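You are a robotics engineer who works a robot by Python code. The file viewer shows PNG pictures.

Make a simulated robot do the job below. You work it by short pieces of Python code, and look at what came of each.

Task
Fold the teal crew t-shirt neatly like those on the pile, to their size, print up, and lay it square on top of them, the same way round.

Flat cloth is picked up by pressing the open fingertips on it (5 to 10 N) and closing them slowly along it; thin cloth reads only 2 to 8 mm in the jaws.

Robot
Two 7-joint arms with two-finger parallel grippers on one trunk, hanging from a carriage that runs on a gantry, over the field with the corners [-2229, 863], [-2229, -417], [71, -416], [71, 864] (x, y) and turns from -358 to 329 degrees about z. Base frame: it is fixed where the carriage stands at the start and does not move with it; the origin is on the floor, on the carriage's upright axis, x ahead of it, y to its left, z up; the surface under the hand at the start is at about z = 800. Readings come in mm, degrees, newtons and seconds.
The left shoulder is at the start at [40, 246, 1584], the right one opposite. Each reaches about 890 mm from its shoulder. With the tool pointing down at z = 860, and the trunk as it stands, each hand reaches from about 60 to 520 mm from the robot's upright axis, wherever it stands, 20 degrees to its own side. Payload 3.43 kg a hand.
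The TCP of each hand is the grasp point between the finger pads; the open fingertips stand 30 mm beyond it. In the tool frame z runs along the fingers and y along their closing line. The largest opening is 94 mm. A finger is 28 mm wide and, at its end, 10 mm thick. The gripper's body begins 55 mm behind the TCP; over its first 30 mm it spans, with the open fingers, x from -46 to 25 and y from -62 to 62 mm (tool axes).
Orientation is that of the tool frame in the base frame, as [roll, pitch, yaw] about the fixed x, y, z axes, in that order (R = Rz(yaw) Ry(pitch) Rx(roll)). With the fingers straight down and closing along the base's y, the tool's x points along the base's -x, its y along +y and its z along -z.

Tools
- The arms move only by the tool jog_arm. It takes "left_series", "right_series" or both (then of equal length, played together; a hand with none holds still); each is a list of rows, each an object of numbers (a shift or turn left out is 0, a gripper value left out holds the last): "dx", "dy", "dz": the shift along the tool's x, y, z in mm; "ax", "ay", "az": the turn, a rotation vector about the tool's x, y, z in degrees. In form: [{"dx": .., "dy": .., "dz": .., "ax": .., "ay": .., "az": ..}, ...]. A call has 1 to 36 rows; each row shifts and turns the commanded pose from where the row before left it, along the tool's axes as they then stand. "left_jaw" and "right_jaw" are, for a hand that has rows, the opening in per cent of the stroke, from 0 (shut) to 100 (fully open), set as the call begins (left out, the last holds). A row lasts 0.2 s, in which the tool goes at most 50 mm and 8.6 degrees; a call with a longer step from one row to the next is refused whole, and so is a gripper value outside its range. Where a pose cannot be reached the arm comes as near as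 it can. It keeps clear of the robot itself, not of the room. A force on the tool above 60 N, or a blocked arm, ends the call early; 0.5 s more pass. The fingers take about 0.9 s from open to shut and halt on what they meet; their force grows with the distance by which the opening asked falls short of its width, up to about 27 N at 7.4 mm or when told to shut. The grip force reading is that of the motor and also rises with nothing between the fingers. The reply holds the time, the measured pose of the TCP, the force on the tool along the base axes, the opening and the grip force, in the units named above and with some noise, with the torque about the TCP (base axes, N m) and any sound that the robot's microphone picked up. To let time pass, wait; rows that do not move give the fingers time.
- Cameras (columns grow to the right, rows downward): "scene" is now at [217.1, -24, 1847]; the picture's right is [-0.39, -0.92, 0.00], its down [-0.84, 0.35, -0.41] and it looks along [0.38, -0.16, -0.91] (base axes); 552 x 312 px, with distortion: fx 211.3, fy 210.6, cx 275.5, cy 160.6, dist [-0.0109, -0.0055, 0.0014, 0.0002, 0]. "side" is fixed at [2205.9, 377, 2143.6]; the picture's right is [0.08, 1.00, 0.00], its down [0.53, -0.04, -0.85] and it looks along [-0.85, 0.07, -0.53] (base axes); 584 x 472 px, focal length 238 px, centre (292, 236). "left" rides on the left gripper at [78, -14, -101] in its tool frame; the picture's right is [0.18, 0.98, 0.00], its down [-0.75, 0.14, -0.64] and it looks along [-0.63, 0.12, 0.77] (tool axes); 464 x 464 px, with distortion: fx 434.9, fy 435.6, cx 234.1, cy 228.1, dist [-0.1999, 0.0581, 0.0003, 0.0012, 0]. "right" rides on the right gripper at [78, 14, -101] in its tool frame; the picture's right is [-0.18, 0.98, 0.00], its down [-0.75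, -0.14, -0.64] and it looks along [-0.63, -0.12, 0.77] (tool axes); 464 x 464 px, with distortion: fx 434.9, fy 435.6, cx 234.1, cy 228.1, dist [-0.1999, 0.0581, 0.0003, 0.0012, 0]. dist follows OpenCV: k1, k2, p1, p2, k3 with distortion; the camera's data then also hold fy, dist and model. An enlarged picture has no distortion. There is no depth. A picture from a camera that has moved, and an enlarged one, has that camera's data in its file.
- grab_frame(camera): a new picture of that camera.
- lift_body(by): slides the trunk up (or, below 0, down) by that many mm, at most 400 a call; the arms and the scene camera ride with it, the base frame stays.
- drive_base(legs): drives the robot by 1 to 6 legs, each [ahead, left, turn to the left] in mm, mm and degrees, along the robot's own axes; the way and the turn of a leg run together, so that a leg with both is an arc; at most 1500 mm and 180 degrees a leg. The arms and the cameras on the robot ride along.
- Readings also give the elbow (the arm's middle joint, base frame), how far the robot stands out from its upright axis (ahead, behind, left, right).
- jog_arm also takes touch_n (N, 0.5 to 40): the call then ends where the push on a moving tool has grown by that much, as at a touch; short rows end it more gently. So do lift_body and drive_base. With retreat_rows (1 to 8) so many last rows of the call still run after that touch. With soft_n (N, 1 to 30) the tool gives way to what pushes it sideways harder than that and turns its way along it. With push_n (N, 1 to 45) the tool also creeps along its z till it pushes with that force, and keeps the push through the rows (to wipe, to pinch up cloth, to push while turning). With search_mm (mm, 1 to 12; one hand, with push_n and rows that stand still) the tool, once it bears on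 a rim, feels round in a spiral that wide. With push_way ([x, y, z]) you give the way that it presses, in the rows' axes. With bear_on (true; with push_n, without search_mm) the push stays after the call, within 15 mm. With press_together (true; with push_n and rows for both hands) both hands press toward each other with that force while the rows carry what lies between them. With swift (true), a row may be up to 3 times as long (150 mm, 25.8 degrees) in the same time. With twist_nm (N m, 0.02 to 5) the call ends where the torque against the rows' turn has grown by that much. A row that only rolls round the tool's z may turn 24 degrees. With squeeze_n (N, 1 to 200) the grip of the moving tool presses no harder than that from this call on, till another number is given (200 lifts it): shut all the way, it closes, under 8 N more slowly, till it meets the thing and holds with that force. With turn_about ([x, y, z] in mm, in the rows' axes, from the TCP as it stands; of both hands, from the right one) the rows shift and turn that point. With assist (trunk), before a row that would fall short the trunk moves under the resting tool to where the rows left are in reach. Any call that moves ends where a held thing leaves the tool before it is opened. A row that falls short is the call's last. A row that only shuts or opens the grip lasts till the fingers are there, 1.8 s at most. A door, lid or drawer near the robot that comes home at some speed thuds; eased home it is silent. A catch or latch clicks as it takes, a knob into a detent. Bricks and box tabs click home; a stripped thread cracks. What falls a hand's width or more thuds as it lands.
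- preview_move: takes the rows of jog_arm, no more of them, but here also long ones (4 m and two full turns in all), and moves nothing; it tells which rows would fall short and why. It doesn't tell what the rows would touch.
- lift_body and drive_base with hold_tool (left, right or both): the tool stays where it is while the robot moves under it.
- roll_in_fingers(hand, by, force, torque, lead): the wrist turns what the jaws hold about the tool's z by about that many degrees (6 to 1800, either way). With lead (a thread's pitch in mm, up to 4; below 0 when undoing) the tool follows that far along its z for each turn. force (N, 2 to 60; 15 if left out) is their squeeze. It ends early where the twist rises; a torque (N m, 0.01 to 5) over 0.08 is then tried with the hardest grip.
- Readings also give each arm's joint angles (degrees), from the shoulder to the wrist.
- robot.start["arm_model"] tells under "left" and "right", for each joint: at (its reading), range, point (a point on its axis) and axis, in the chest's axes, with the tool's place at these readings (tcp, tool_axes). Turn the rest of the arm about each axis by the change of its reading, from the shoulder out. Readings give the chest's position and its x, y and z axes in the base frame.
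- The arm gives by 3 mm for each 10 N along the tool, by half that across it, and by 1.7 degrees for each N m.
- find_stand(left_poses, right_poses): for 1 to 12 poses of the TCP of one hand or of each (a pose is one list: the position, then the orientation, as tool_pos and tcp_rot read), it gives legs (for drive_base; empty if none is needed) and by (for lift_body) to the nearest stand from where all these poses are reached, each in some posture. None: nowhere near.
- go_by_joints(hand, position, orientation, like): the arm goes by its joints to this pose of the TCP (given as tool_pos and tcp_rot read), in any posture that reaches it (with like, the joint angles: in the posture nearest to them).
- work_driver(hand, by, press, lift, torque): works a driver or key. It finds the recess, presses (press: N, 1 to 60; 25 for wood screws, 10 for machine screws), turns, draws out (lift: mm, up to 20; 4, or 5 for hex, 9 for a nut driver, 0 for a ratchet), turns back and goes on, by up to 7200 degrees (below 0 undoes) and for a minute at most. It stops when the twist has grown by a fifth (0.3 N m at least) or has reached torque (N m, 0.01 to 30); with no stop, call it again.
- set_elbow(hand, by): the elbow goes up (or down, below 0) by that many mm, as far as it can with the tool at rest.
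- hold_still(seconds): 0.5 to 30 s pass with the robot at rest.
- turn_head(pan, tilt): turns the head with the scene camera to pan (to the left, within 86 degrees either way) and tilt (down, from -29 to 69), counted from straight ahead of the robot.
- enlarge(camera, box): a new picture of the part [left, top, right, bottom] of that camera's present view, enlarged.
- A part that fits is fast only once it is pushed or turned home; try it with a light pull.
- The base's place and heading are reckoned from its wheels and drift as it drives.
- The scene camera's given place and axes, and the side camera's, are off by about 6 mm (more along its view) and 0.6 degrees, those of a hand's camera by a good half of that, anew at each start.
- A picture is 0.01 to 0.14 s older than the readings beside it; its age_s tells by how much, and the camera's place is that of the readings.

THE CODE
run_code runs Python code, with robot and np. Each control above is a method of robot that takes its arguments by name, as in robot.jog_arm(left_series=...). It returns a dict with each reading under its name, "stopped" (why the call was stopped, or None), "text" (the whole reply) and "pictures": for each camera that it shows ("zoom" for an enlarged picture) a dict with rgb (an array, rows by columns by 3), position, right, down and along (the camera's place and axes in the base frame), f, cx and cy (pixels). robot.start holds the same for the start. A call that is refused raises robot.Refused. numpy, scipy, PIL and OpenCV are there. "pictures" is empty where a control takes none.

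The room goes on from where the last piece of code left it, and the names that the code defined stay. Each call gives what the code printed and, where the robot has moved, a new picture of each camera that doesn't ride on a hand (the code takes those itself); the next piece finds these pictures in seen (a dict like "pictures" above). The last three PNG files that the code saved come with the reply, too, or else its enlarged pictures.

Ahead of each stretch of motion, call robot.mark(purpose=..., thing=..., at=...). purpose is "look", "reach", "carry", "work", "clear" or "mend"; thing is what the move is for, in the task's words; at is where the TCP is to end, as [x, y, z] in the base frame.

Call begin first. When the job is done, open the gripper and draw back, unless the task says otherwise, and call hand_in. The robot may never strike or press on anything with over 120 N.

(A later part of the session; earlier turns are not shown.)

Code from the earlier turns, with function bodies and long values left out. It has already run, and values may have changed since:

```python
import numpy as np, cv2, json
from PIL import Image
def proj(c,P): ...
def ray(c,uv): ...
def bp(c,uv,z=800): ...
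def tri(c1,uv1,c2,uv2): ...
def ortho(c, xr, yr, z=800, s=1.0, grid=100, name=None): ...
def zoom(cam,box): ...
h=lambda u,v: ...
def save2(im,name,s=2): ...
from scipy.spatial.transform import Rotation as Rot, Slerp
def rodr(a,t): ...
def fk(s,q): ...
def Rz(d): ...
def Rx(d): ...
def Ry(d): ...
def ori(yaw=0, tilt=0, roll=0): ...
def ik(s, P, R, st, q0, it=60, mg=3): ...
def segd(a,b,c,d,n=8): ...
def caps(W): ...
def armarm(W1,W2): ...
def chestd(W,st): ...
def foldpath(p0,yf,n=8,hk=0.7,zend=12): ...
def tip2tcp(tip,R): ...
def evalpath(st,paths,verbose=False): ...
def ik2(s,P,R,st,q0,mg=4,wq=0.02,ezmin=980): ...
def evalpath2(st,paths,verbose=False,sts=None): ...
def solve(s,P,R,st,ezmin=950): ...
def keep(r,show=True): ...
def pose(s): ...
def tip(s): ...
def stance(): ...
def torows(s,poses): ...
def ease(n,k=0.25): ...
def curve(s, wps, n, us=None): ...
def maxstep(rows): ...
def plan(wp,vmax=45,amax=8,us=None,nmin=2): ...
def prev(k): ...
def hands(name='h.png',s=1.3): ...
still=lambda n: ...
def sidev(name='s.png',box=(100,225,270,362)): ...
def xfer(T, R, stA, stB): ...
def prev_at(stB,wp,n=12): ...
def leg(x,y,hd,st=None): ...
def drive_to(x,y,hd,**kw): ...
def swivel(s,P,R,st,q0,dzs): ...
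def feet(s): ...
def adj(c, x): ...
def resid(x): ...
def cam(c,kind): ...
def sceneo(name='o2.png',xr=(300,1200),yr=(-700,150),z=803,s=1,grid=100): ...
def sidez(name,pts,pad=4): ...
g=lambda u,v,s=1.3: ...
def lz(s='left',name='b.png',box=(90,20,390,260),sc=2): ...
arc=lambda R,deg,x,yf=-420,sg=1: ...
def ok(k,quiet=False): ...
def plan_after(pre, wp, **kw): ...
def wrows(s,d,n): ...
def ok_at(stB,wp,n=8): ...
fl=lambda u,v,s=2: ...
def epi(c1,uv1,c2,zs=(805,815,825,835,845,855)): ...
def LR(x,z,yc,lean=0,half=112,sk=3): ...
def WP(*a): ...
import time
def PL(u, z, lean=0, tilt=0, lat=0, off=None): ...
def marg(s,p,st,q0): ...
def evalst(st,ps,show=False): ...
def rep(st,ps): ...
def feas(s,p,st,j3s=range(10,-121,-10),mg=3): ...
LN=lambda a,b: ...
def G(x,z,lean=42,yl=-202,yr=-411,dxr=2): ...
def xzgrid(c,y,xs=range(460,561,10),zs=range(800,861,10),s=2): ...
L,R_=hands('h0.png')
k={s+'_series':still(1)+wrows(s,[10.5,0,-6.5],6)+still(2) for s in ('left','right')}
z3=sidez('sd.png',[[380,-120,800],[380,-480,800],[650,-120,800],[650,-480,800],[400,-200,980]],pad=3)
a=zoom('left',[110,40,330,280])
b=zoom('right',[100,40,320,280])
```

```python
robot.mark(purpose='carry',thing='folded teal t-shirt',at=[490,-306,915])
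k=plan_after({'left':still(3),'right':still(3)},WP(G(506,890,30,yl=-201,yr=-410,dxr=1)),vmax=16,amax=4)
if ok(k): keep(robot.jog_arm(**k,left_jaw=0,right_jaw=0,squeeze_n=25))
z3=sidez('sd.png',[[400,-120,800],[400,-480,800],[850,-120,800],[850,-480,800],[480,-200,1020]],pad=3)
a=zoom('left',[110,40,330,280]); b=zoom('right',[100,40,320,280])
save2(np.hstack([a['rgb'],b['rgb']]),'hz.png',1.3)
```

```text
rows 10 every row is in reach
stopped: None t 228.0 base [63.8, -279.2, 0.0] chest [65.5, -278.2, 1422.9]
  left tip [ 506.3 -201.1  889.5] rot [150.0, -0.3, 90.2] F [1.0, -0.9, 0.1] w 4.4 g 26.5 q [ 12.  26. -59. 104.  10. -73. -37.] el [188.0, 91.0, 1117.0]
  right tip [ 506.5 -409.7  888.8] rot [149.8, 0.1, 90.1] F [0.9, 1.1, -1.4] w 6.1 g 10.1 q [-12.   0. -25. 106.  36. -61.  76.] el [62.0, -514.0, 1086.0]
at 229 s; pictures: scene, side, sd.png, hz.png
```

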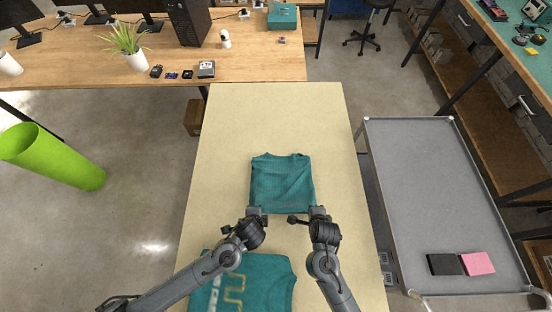

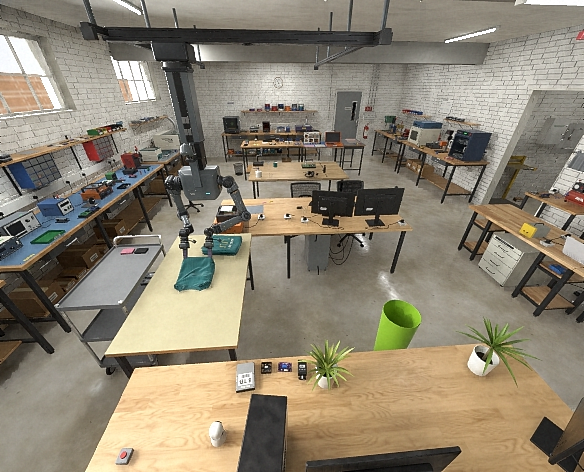

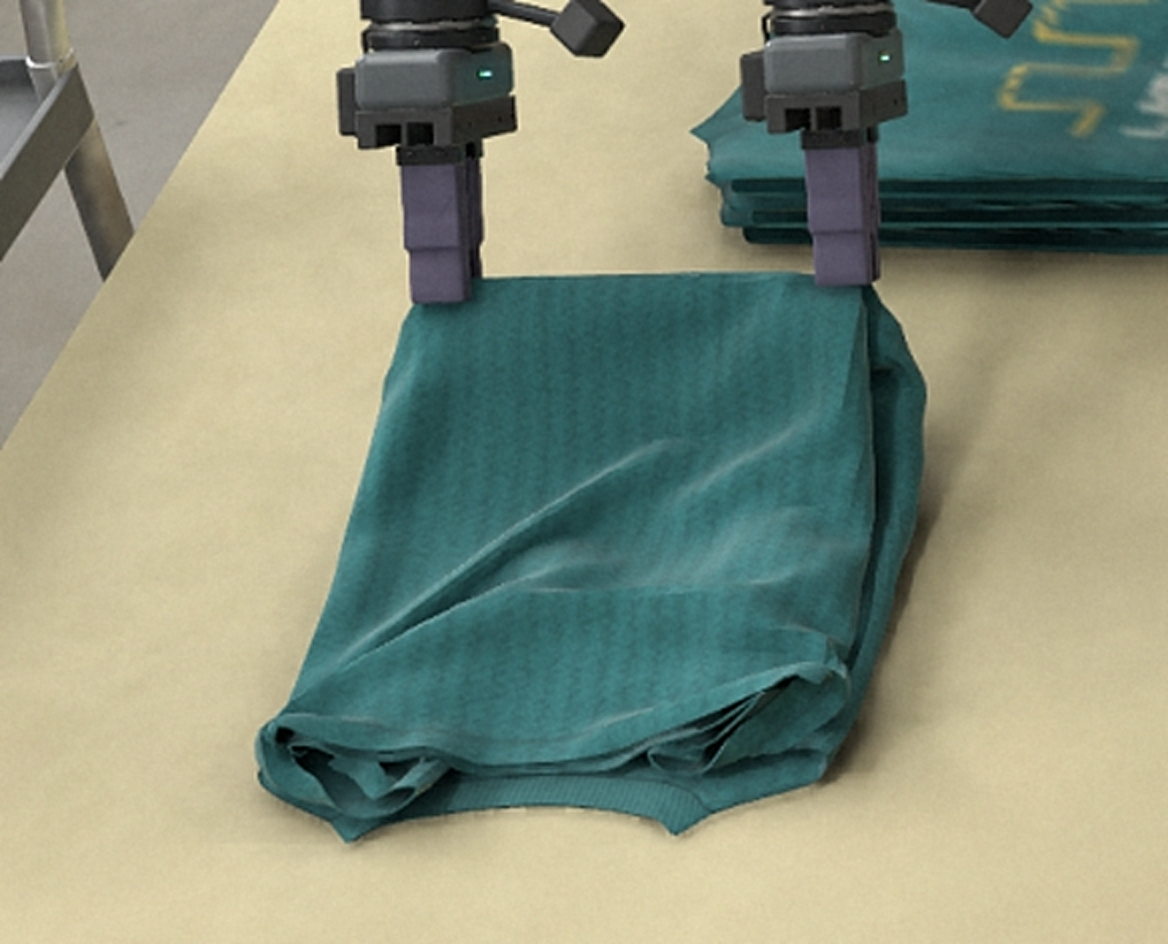

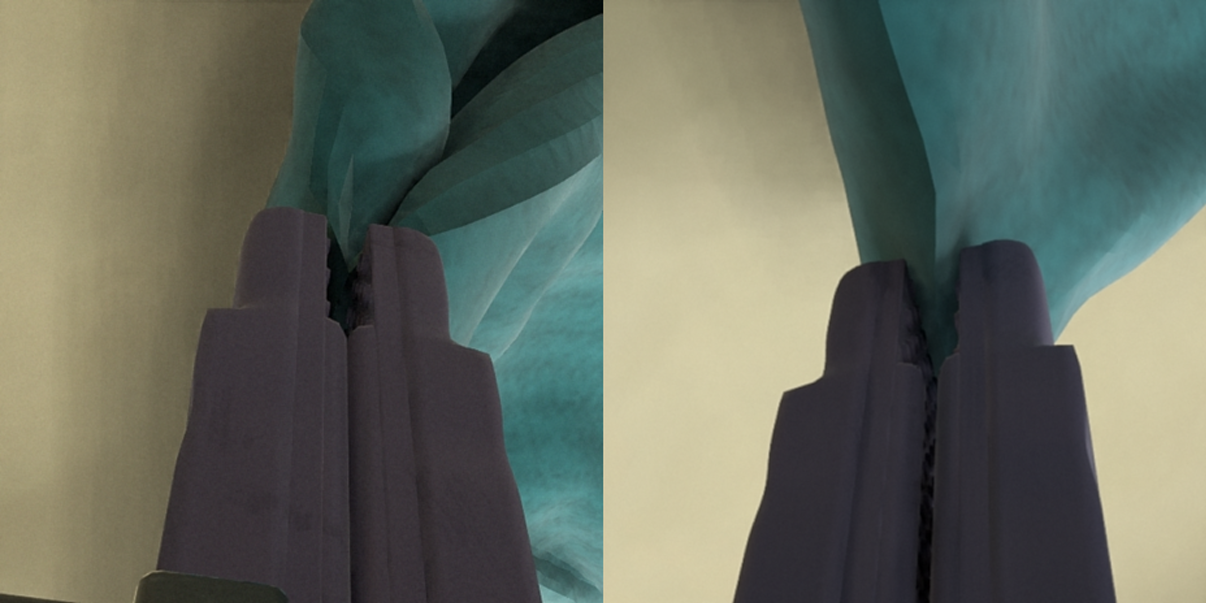

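```python
robot.mark(purpose='carry',thing='folded teal t-shirt',at=[490,-306,1115])
keep(robot.lift_body(by=202))
z3=sidez('sd.png',[[380,-100,800],[380,-500,800],[850,-100,800],[850,-500,800],[480,-200,1250]],pad=3)
hands('h0.png')
OFF={'left':-96,'right':112}
stA=(-240,-370,1625,15)
pS=PL(-372,1212,LN(20,-20),LN(10,5))
def here(p,stB):
    st=stance(); return {s:xfer(*p[s],st,(stB[0],stB[1],st[2],stB[3])) for s in p}
pH=here(pS,stA)
for s in pH: print(s,pH[s][0].round(),pH[s][1][:,2].round(2))
def turnpath(pH,zs=(1170,1200,1210),fr=(0.12,0.4,0.72)):
    l,r=tip('left'),tip('right'); m0=(l+r)/2; m1=(pH['left'][0]+pH['right'][0])/2
    d0=l-r; d1=pH['left'][0]-pH['right'][0]; a0=np.arctan2(d0[1],d0[0]); a1=np.arctan2(d1[1],d1[0]); hw=np.linalg.norm(d0[:2])/2
    out=[]
    for z,f in zip(zs,fr):
        m=m0+(m1-m0)*f; m[2]=z; a=a0+(a1-a0)*f; v=hw*np.array([np.cos(a),np.sin(a),0]); p={}
        for s,sg in (('left',1),('right',-1)):
            p[s]=(m+sg*v,Slerp([0,1],Rot.from_matrix([pose(s)[1],pH[s][1]]))(f).as_matrix())
        out.append(p)
    return out+[pH]
tp=turnpath(pH)
k=plan(WP(*tp),vmax=25,amax=6,us=[0,.28,.52,.76,1]); print(len(k['left_series']),robot.preview_move(**k)['text'][:900])
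```

```text
stopped: None t 232.0 base [63.8, -279.3, 0.0] chest [65.6, -278.2, 1625.4]
  left tip [ 506.2 -201.  1091.3] rot [150.0, -0.3, 90.2] F [0.9, -1.7, -0.9] w 4.4 g 27.3 q [ 12.  26. -59. 104.  10. -73. -38.] el [187.9, 91.0, 1319.0]
  right tip [ 507.  -409.5 1090.6] rot [149.8, 0.2, 90.1] F [-1.8, -0.4, -1.7] w 6.1 g 9.9 q [-12.   1. -26. 106.  36. -61.  77.] el [62.0, -515.0, 1288.0]
left [ 416. -351. 1212.] [ 0.05 -0.38 -0.93]
right [ 612. -420. 1212.] [ 0.2   0.29 -0.94]
24 right hand would fall short: row 17 (row 17: the arm would meet the robot's body; short by 7.0 mm and 4.0 degrees; another posture of the arm reaches the last pose; with assist the robot looks for a place from which the rows are in reach)
at 233 s; pictures: scene, side, sd.png, h0.png
```

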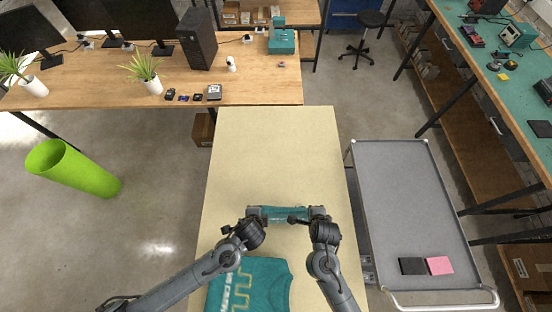

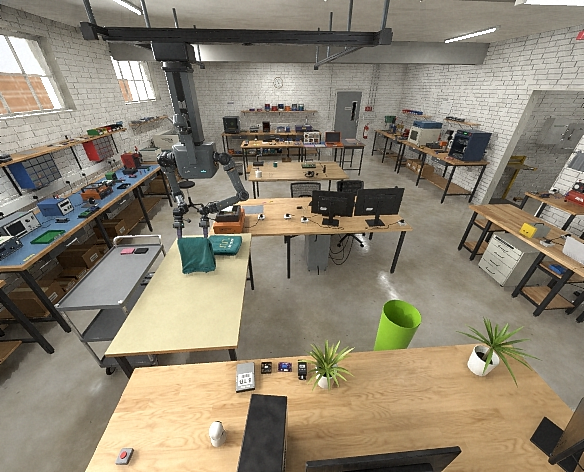

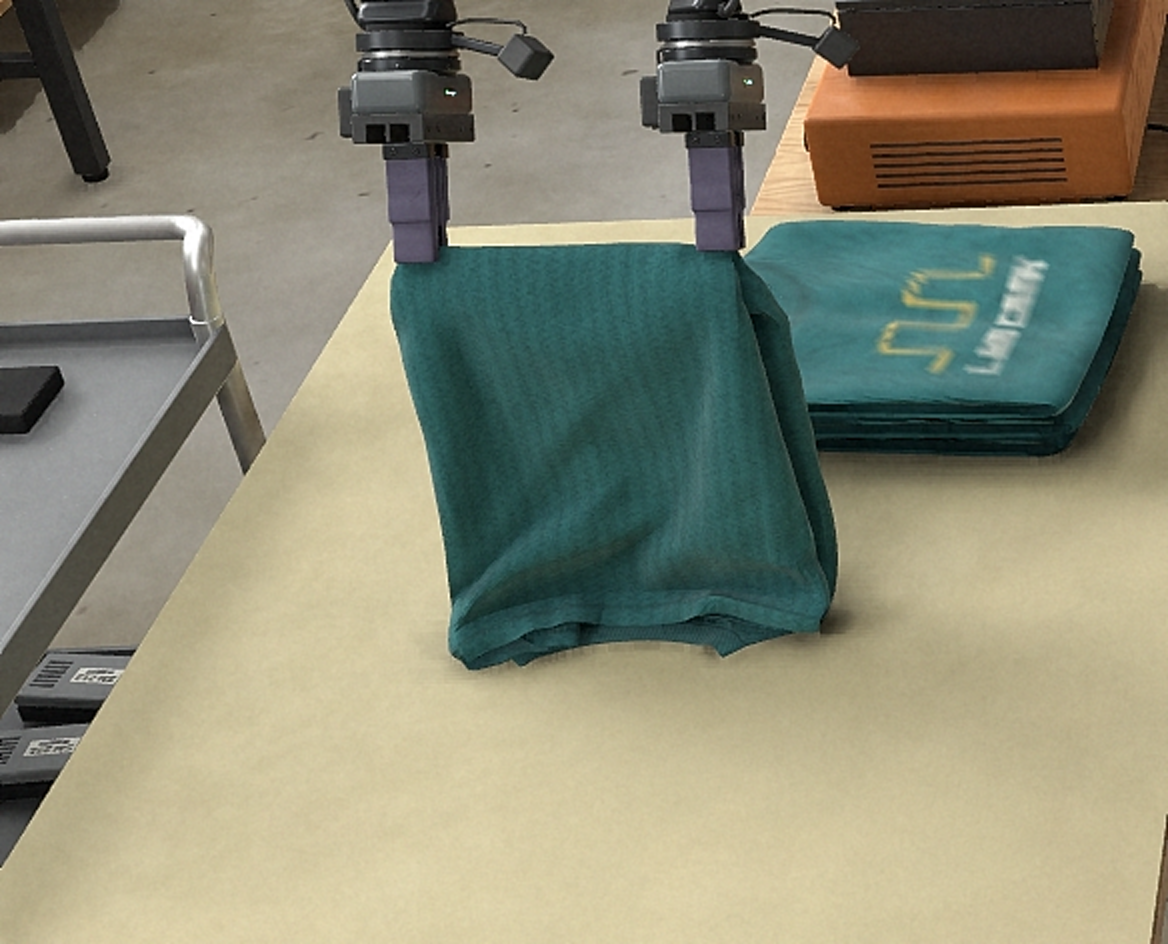

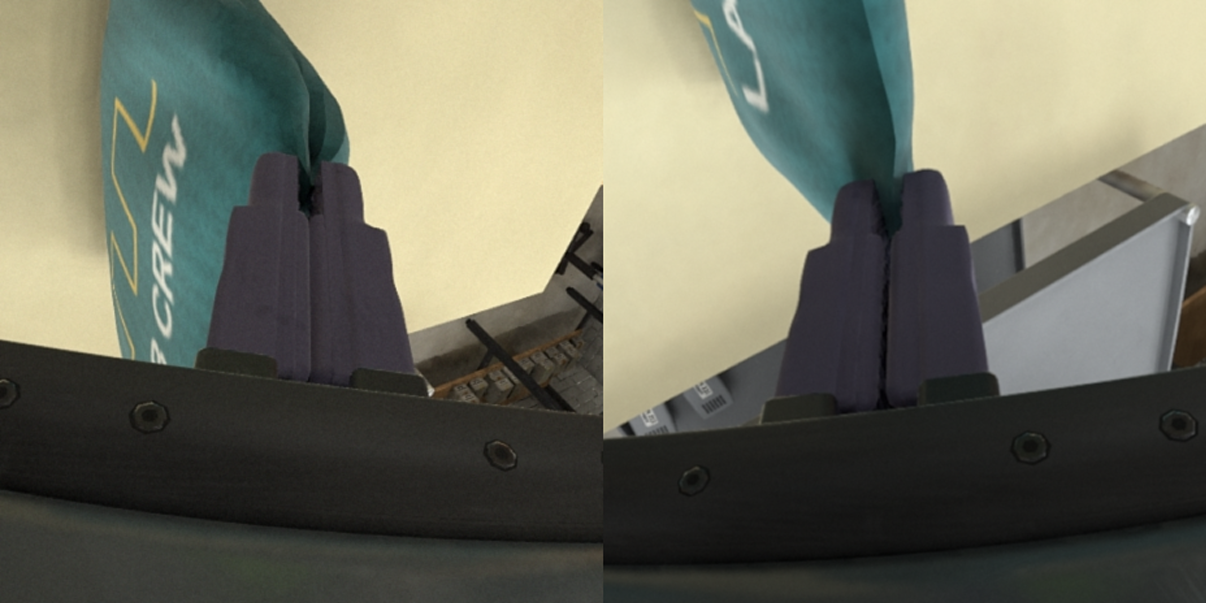

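```python
def trial(stA,pS,pM,show=True):
    pH=here(pS,stA); tp=turnpath(pH)
    k=plan(WP(*tp),vmax=25,amax=6,us=[0,.28,.52,.76,1]); n=len(k['left_series'])
    pMh=here(pM,stA); kk={}
    for s in ('left','right'):
        poses=curve(s,[p[s] for p in tp],n,[0,.28,.52,.76,1])
        sl=Slerp([0,1],Rot.from_matrix([pH[s][1],pMh[s][1]]))
        for f in np.linspace(0,1,min(10,36-n)+1)[1:]:
            Rr=sl(f).as_matrix(); poses.append((tip2tcp(pH[s][0]+(pMh[s][0]-pH[s][0])*f,Rr),Rr))
        kk[s+'_series']=torows(s,poses)
    t=robot.preview_move(**kk)['text']
    if show: print(stA,n,t[:330].replace('\n',' | '))
    return k,t
for stA in ((-240,-370,1625,15),(-220,-370,1625,20),(-200,-360,1625,22),(-240,-340,1625,10),(-200,-370,1625,25)):
    trial(stA,PL(-372,1212,LN(20,-20),LN(10,5)),PL(-195,1055,LN(15,-20),LN(8,8)))
```

```text
(-240, -370, 1625, 15) 24 right hand would fall short: row 17, 25, 26, 27, 28, 29, 30, 31, 32, 33, 34 (row 17: the arm would meet the robot's body; short by 7.0 mm and 4.0 degrees; another posture of the arm reaches the last pose; with assist the robot looks for a place from which the rows are in reach)
(-220, -370, 1625, 20) 23 right hand would fall short: row 24, 26, 27, 28, 29, 30, 31, 32, 33 (row 24: the arm would meet the robot's body; short by 12.0 mm and 0.0 degrees; another posture of the arm reaches the last pose; with assist the robot looks for a place from which the rows are in reach)
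(-200, -360, 1625, 22) 22 right hand would fall short: row 24, 26, 27, 28, 29, 30, 31, 32 (row 24: the arm would meet the robot's body; short by 12.0 mm and 0.0 degrees; another posture of the arm reaches the last pose; with assist the robot looks for a place from which the rows are in reach)
(-240, -340, 1625, 10) 25 right hand would fall short: row 16, 26, 27, 28, 29, 30, 31, 32, 33, 34, 35 (row 16: the arm would meet the robot's body; short by 8.0 mm and 4.0 degrees; another posture of the arm reaches the last pose; with assist the robot looks for a place from which the rows are in reach)
(-200, -370, 1625, 25) 22 right hand would fall short: row 24, 26, 27, 28, 29, 30, 31, 32 (row 24: the arm would meet the robot's body; short by 24.0 mm and 0.0 degrees; another posture of the arm reaches the last pose; with assist the robot looks for a place from which the rows are in reach)
at 233 s; pictures: scene, side
```

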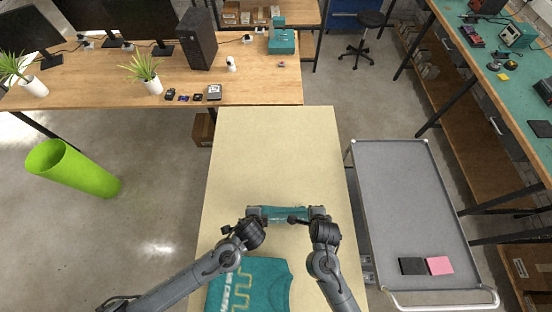

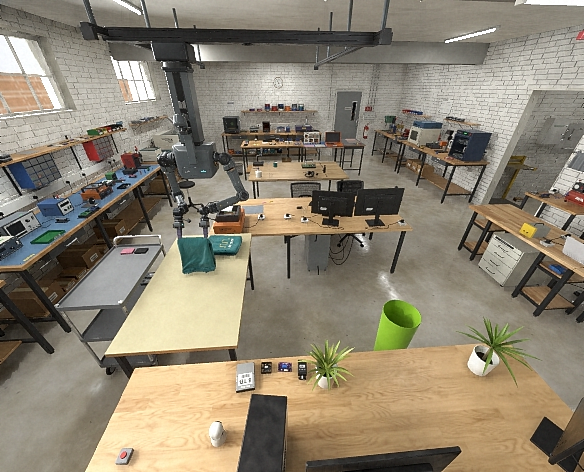

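```python
def fam(s,p,st):
    d,o=feas(s,p,st,j3s=range(0,-111,-10)); print(s,p[0].round(),'d',round(d))
    for a in o: print('    ',a[1],'el z',a[2][2],'chest',a[3])
fam('right',(tip('right'),pose('right')[1]),stance())
stA=(-220,-370,1625,20)
for ln in (-20,0):
    print('lean',ln)
    fam('right',PL(-372,1212,LN(20,ln),LN(10,8))['right'],stA); fam('right',PL(-195,1055,LN(15,ln),LN(8,8))['right'],stA)
fam('left',PL(-372,1212,LN(20,ln),LN(10,8))['left'],stA); fam('left',PL(-195,1055,LN(15,ln),LN(8,8))['left'],stA)
```

```text
right [ 507. -409. 1091.] d 465
     [-14.  -7. -20. 106.  38. -58.  66.] el z 1293.0 chest 15
     [-10.   7. -30. 106.  33. -64.  87.] el z 1288.0 chest 52
     [ -3.  21. -40. 107.  19. -68. 116.] el z 1301.0 chest 76
     [  7.  32. -50. 107.  -1. -69. 148.] el z 1329.0 chest 92
     [  37.   40.  -80.  106.  -32.  -64. -159.] el z 1405.0 chest 104
     [  46.   39.  -90.  106.  -35.  -62. -148.] el z 1429.0 chest 104
     [  54.   38. -100.  106.  -38.  -60. -138.] el z 1454.0 chest 102
     [  63.   35. -110.  106.  -39.  -57. -129.] el z 1480.0 chest 99
lean -20
right [ 325. -366. 1212.] d 464
     [   9.  -10.    0.  107.   27. -101.   -0.] el z 1300.0 chest 11
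     [  12.   -2.  -10.  104.   56. -104.  -17.] el z 1301.0 chest 31
     [  17.    6.  -20.  100.   79. -110.  -29.] el z 1310.0 chest 49
     [ 44.  43. -50. 101. -76. -30. 152.] el z 1448.0 chest 109
     [ 50.  46. -60. 102. -71. -26. 155.] el z 1474.0 chest 112
     [ 57.  48. -70. 102. -66. -23. 157.] el z 1499.0 chest 115
     [ 64.  49. -80. 103. -61. -20. 160.] el z 1523.0 chest 116
     [ 71.  50. -90. 104. -57. -17. 163.] el z 1547.0 chest 117
     [  79.   49. -100.  104.  -52.  -15.  165.] el z 1572.0 chest 117
     [  86.   48. -110.  105.  -47.  -13.  168.] el z 1596.0 chest 115
right [ 339. -189. 1055.] d 633
     [ 21. -10. -10.  61. -11. -65.  49.] el z 1326.0 chest 10
     [ 26.  -3. -20.  59. -30. -60.  75.] el z 1333.0 chest 32
     [ 30.   2. -30.  56. -39. -54.  92.] el z 1346.0 chest 43
     [ 35.   6. -40.  55. -44. -47. 104.] el z 1362.0 chest 50
     [ 40.   8. -50.  54. -46. -41. 114.] el z 1378.0 chest 55
     [ 44.  10. -60.  54. -47. -35. 123.] el z 1394.0 chest 59
     [ 49.  11. -70.  54. -46. -29. 131.] el z 1412.0 chest 62
     [ 54.  12. -80.  54. -45. -23. 139.] el z 1429.0 chest 65
     [ 58.  12. -90.  55. -43. -18. 147.] el z 1447.0 chest 66
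     [  63.   11. -100.   56.  -40.  -13.  155.] el z 1465.0 chest 66
     [  67.   10. -110.   57.  -36.   -8.  162.] el z 1484.0 chest 66
lean 0
right [ 325. -366. 1212.] d 492
     [  15.   -7.    0.  100.  -31. -110.   54.] el z 1308.0 chest 19
     [  14.   -0.  -10.  101.   -6. -109.   40.] el z 1304.0 chest 38
     [  16.    6.  -20.  101.   18. -109.   26.] el z 1309.0 chest 50
     [  20.   12.  -30.   99.   40. -111.   13.] el z 1321.0 chest 60
right [ 339. -189. 1055.] d 671
     [ 36.  -9. -30.  43. -17. -74.  71.] el z 1373.0 chest 25
     [ 45.  -6. -40.  35. -41. -65.  98.] el z 1405.0 chest 31
     [ 51.  -7. -50.  28. -49. -55. 110.] el z 1429.0 chest 32
     [ 55.  -9. -60.  22. -53. -46. 119.] el z 1448.0 chest 31
     [ 58. -11. -70.  17. -56. -36. 125.] el z 1463.0 chest 29
     [ 61. -17. -80.   6. -56. -25. 128.] el z 1477.0 chest 21
     [ 62. -17. -90.   8. -58. -17. 135.] el z 1477.0 chest 21
     [  63.  -17. -100.    9.  -59.   -9.  142.] el z 1476.0 chest 20
     [  63.  -18. -110.   11.  -59.   -1.  149.] el z 1475.0 chest 20
left [ 117. -349. 1212.] d 435
     [   2.   -6.  -50.  111.   49. -104.  -19.] el z 1292.0 chest 14
     [  12.   -2.  -60.  108.   74. -110.  -32.] el z 1298.0 chest 25
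     [ 56.  14. -80. 108. -76. -31. 148.] el z 1442.0 chest 69
     [ 65.  15. -90. 109. -67. -26. 151.] el z 1484.0 chest 72
     [  74.   14. -100.  110.  -59.  -21.  156.] el z 1529.0 chest 72
     [  84.   11. -110.  111.  -49.  -17.  160.] el z 1577.0 chest 70
left [ 132. -173. 1055.] d 518
     [ 11.   9. -20.  85. -81. -62.  77.] el z 1301.0 chest 55
     [ 15.  15. -30.  85. -78. -54.  83.] el z 1313.0 chest 66
     [ 20.  21. -40.  86. -74. -47.  89.] el z 1329.0 chest 75
     [ 26.  25. -50.  87. -70. -41.  94.] el z 1348.0 chest 82
     [ 32.  28. -60.  88. -66. -35.  99.] el z 1368.0 chest 87
     [ 38.  30. -70.  89. -62. -31. 103.] el z 1390.0 chest 90
     [ 45.  31. -80.  90. -57. -26. 108.] el z 1412.0 chest 93
     [ 52.  32. -90.  91. -53. -22. 112.] el z 1436.0 chest 94
     [  58.   31. -100.   92.  -48.  -18.  117.] el z 1460.0 chest 94
     [  65.   29. -110.   93.  -42.  -15.  122.] el z 1485.0 chest 92
at 233 s; pictures: none, as the robot has not moved
```

```python
import re
def nshort(t):
    if t.startswith('every row'): return 0
    return sum(len(m.split(',')) for m in re.findall(r'would fall short: row ([\d, ]+) \(',t))
rng=np.random.default_rng(1); res=[]; t0=time.time()
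for i in range(90):
    stA=(int(rng.uniform(-250,-130)),int(rng.uniform(-390,-290)),1625,int(rng.uniform(10,36)))
    a=(int(rng.uniform(0,30)),int(rng.uniform(-25,10)),int(rng.uniform(3,14)),int(rng.uniform(0,14)),int(rng.uniform(-5,20)),int(rng.uniform(-25,5)),int(rng.uniform(0,12)))
    k,t=trial(stA,PL(-372,1208,LN(a[0],a[1]),LN(a[2],a[3])),PL(-205,1062,LN(a[4],a[5]),LN(6,a[6])),show=False)
    res.append((nshort(t),stA,a,t[:150]))
    if time.time()-t0>100: break
for r in sorted(res)[:14]: print(r)
print(len(res),time.time()-t0)
```

```text
(0, (-248, -342, 1625, 25), (26, -7, 3, 13, 18, -10, 0), 'every row is in reach')
(0, (-245, -313, 1625, 16), (9, -4, 13, 4, 6, -6, 8), 'every row is in reach')
(0, (-244, -379, 1625, 23), (7, -15, 11, 11, 16, -13, 8), 'every row is in reach')
(0, (-241, -383, 1625, 12), (25, -6, 4, 7, 8, -10, 2), 'every row is in reach')
(0, (-240, -341, 1625, 15), (3, -7, 11, 4, 14, -9, 1), 'every row is in reach')
(0, (-240, -293, 1625, 24), (23, -6, 9, 0, 0, -4, 6), 'every row is in reach')
(0, (-235, -353, 1625, 12), (17, -15, 5, 4, -2, -2, 7), 'every row is in reach')
(0, (-234, -351, 1625, 18), (26, -10, 3, 12, 10, -21, 1), 'every row is in reach')
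(0, (-233, -334, 1625, 24), (3, 0, 9, 5, 17, 0, 2), 'every row is in reach')
(0, (-233, -309, 1625, 25), (6, 0, 4, 9, 11, -24, 6), 'every row is in reach')
(0, (-231, -341, 1625, 33), (12, -4, 3, 9, 17, 0, 10), 'every row is in reach')
(0, (-230, -387, 1625, 11), (28, -2, 13, 4, 13, -23, 1), 'every row is in reach')
(0, (-228, -327, 1625, 15), (7, -7, 8, 6, 8, -18, 9), 'every row is in reach')
(0, (-226, -336, 1625, 21), (28, 8, 11, 9, 16, 3, 0), 'every row is in reach')
90 34.81745719909668
at 233 s; pictures: scene, side
```

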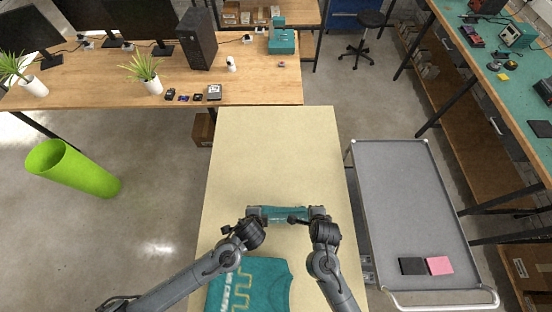

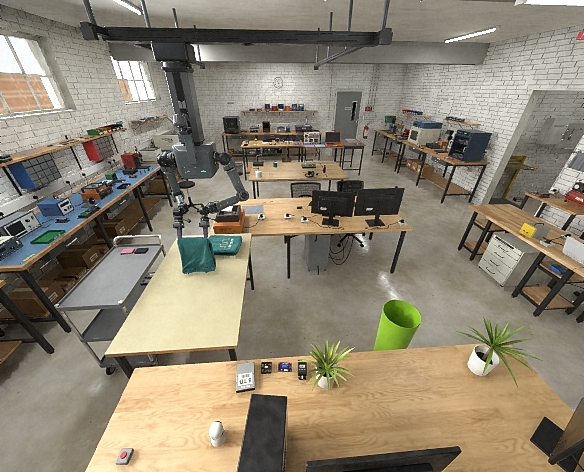

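```python
pS=PL(-372,1208,LN(8,-3),LN(7,7)); pM=PL(-205,1062,LN(10,-6),LN(5,5))
for stA in ((-215,-325,1625,20),(-225,-345,1625,20),(-225,-335,1625,20)):
    k,t=trial(stA,pS,pM)
if t.startswith('every') and ok(k):
    pH=here(pS,stA); print(pH['left'][0].round(),pH['right'][0].round())
    robot.mark(purpose='carry',thing='folded teal t-shirt',at=[float(v) for v in ((pH['left'][0]+pH['right'][0])/2+[0,0,30]).round()])
    keep(robot.jog_arm(**k))
z3=sidez('sd.png',[[300,-150,800],[300,-600,800],[750,-150,800],[750,-600,800],[480,-200,1400]],pad=3)
hands('h0.png')
```

```text
(-215, -325, 1625, 20) 21 every row is in reach
(-225, -345, 1625, 20) 21 every row is in reach
(-225, -335, 1625, 20) 21 every row is in reach
rows 21 every row is in reach
[ 383. -409. 1208.] [ 572. -495. 1208.]
stopped: None t 239.3 base [63.9, -279.3, 0.0] chest [65.6, -278.2, 1626.2]
  left tip [ 382.2 -408.  1208.6] rot [-171.9, 7.0, 156.0] F [-1.2, 0.7, -1.0] w 4.1 g 27.3 q [  80.   -4. -104.  100.  -69.  -17.  167.] el [435.0, -86.0, 1562.0]
  right tip [ 572.  -496.2 1208.1] rot [177.1, 6.6, 154.8] F [-0.3, 1.1, 0.4] w 4.8 g 26.7 q [  13.    4.  -11.  103.   16. -108.   20.] el [210.0, -544.0, 1303.0]
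at 240 s; pictures: scene, side, sd.png, h0.png
```

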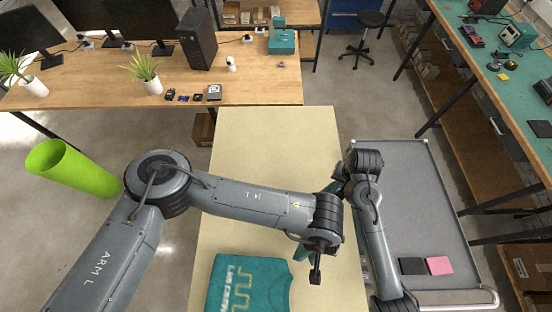

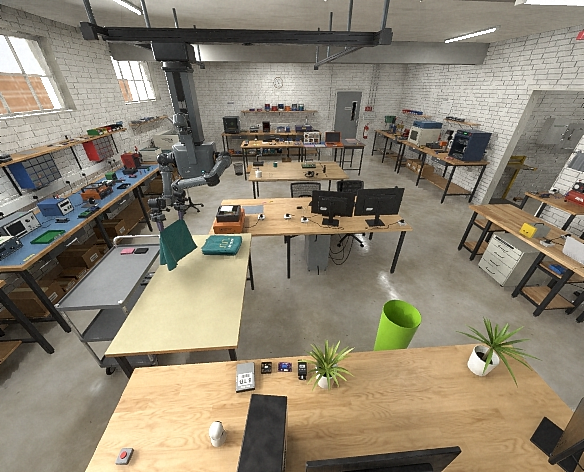

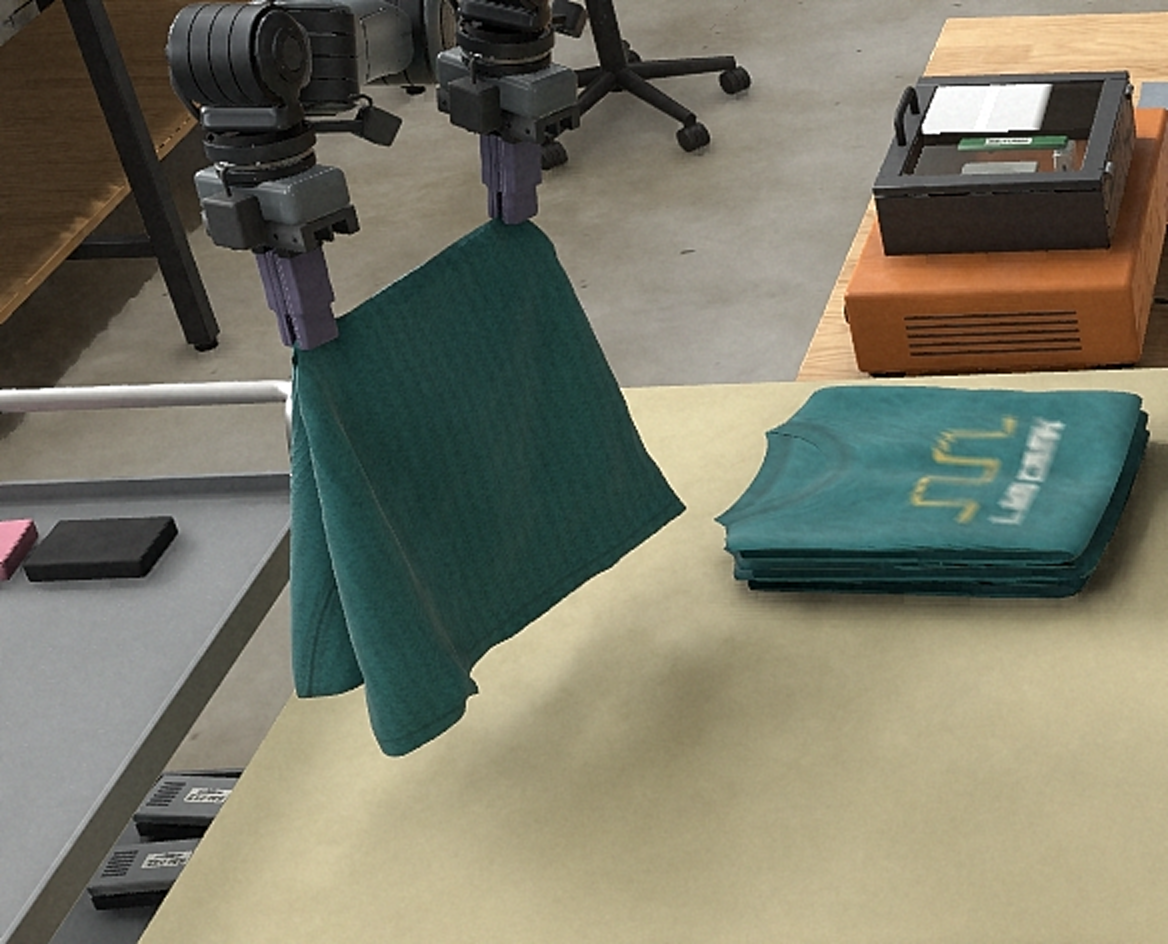

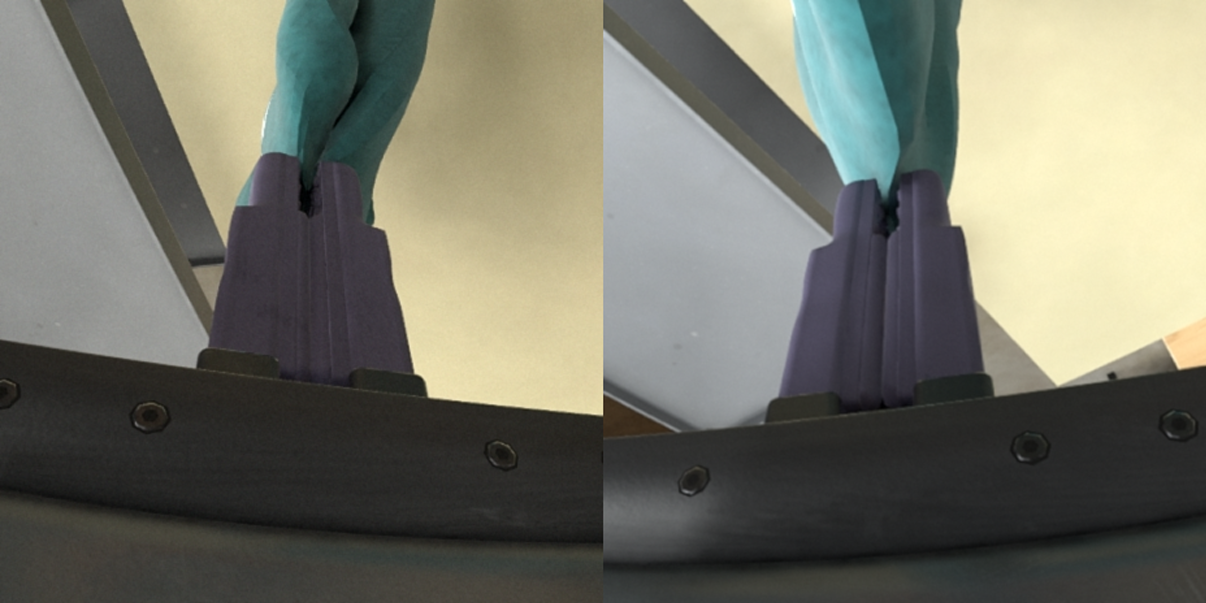

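```python
def planeview(c,P0,ax,off=0,ar=(-260,260),zr=(820,1260),s=2,name=None):
    ax=np.asarray(ax,float); ax/=np.linalg.norm(ax); nr=np.array([-ax[1],ax[0],0])
    A,Z=np.meshgrid(np.arange(ar[0],ar[1],1/s),np.arange(zr[1],zr[0],-1/s))
    P=np.array([P0[0],P0[1],0])+A[...,None]*ax+off*nr+Z[...,None]*np.array([0,0,1.])
    uv=proj(c,P).astype(np.float32); im=np.ascontiguousarray(cv2.remap(c['rgb'],uv[...,0],uv[...,1],cv2.INTER_CUBIC)); ov=im.copy()
    for a in range(int(np.ceil(ar[0]/50))*50,ar[1],50):
        q=int((a-ar[0])*s); cv2.line(ov,(q,0),(q,im.shape[0]),(255,255,255),1); cv2.putText(ov,str(a),(q+2,12),cv2.FONT_HERSHEY_SIMPLEX,0.45,(255,0,0),1)
    for z in range(int(np.ceil(zr[0]/50))*50,zr[1],50):
        q=int((zr[1]-z)*s); cv2.line(ov,(0,q),(im.shape[1],q),(255,255,255),1); cv2.putText(ov,str(z),(2,q-2),cv2.FONT_HERSHEY_SIMPLEX,0.45,(255,0,0),1)
    im=cv2.addWeighted(im,0.55,ov,0.45,0)
    if name: Image.fromarray(im).save(name)
    return im
z3=sidez('sd.png',[[330,-330,850],[330,-600,850],[700,-330,850],[700,-600,850],[400,-400,1260]],pad=3)
l,r=tip('left'),tip('right'); m=(l+r)/2; ax=r-l; ax[2]=0
planeview(z3,m,ax,off=15,name='pv.png')
zs=zoom('scene',[270,130,400,290]); save2(zs['rgb'],'sc.png',1.6)
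```

```text
at 240 s; pictures: sd.png, pv.png, sc.png
```

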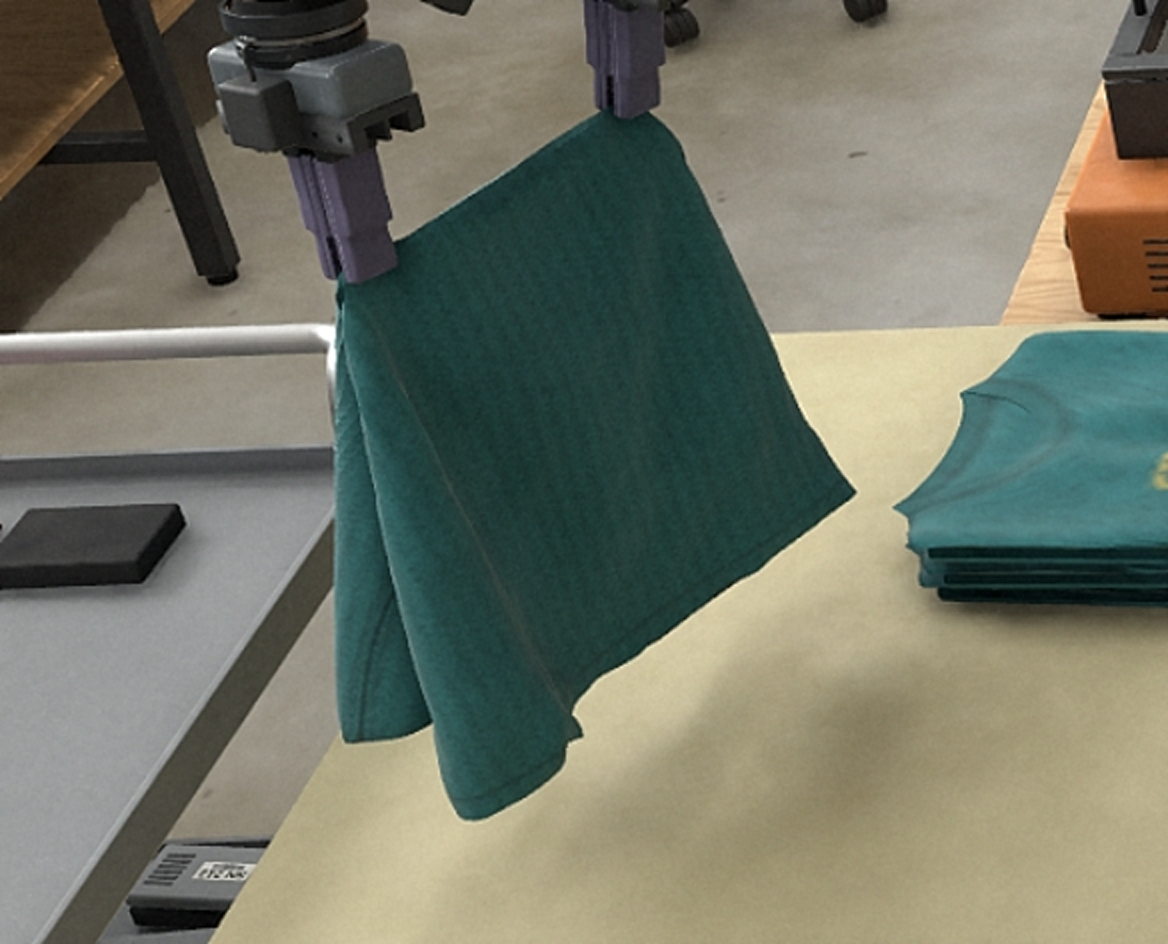

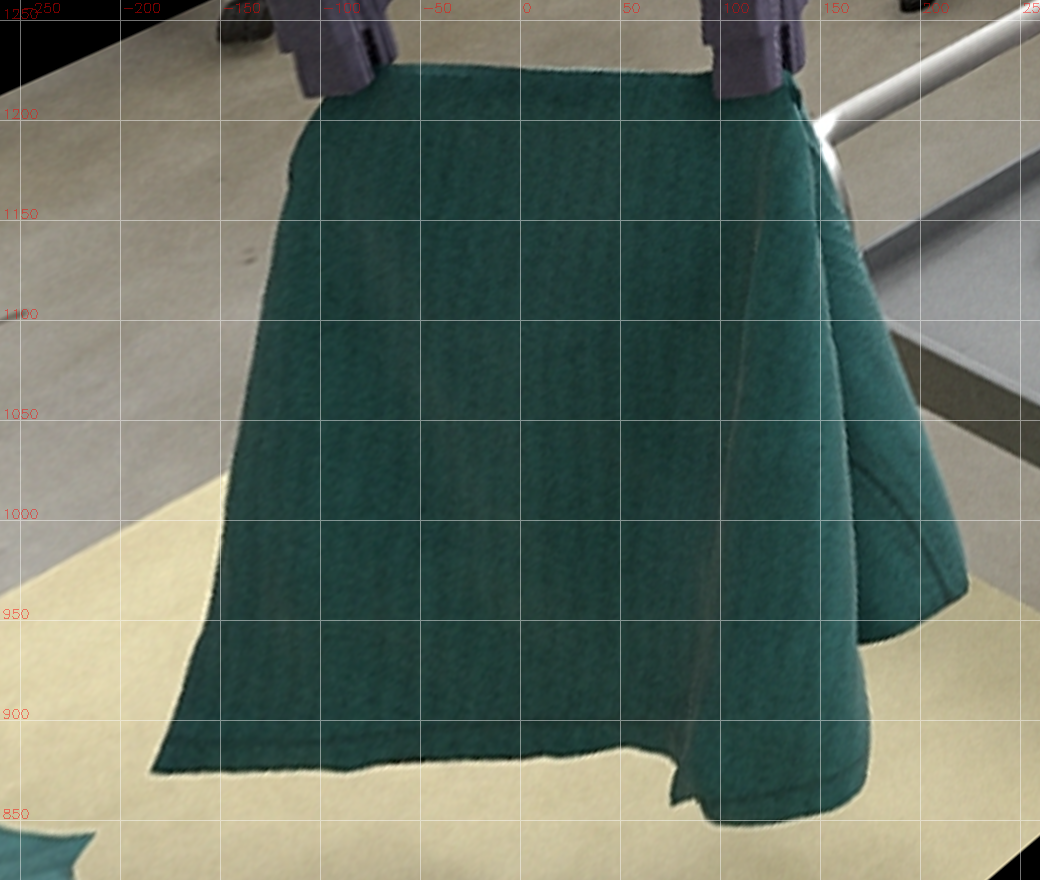

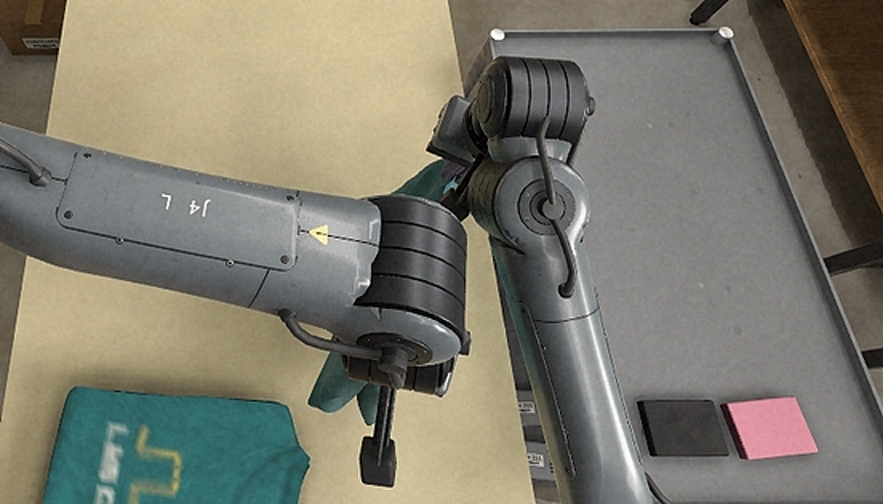

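```python
zz2=sceneo('o2.png',xr=(250,700),yr=(-620,-280),z=892,s=2.4,grid=50)
a=zoom('left',[130,0,400,270]); b=zoom('right',[80,0,350,270])
save2(np.hstack([a['rgb'],b['rgb']]),'hz.png',1.3)
im=z3['rgb'].astype(float); im=np.clip((im/255)**0.55*255*1.15,0,255).astype(np.uint8); save2(im,'sd.png',2)
```

```text
at 240 s; pictures: o2.png, hz.png, sd.png
```

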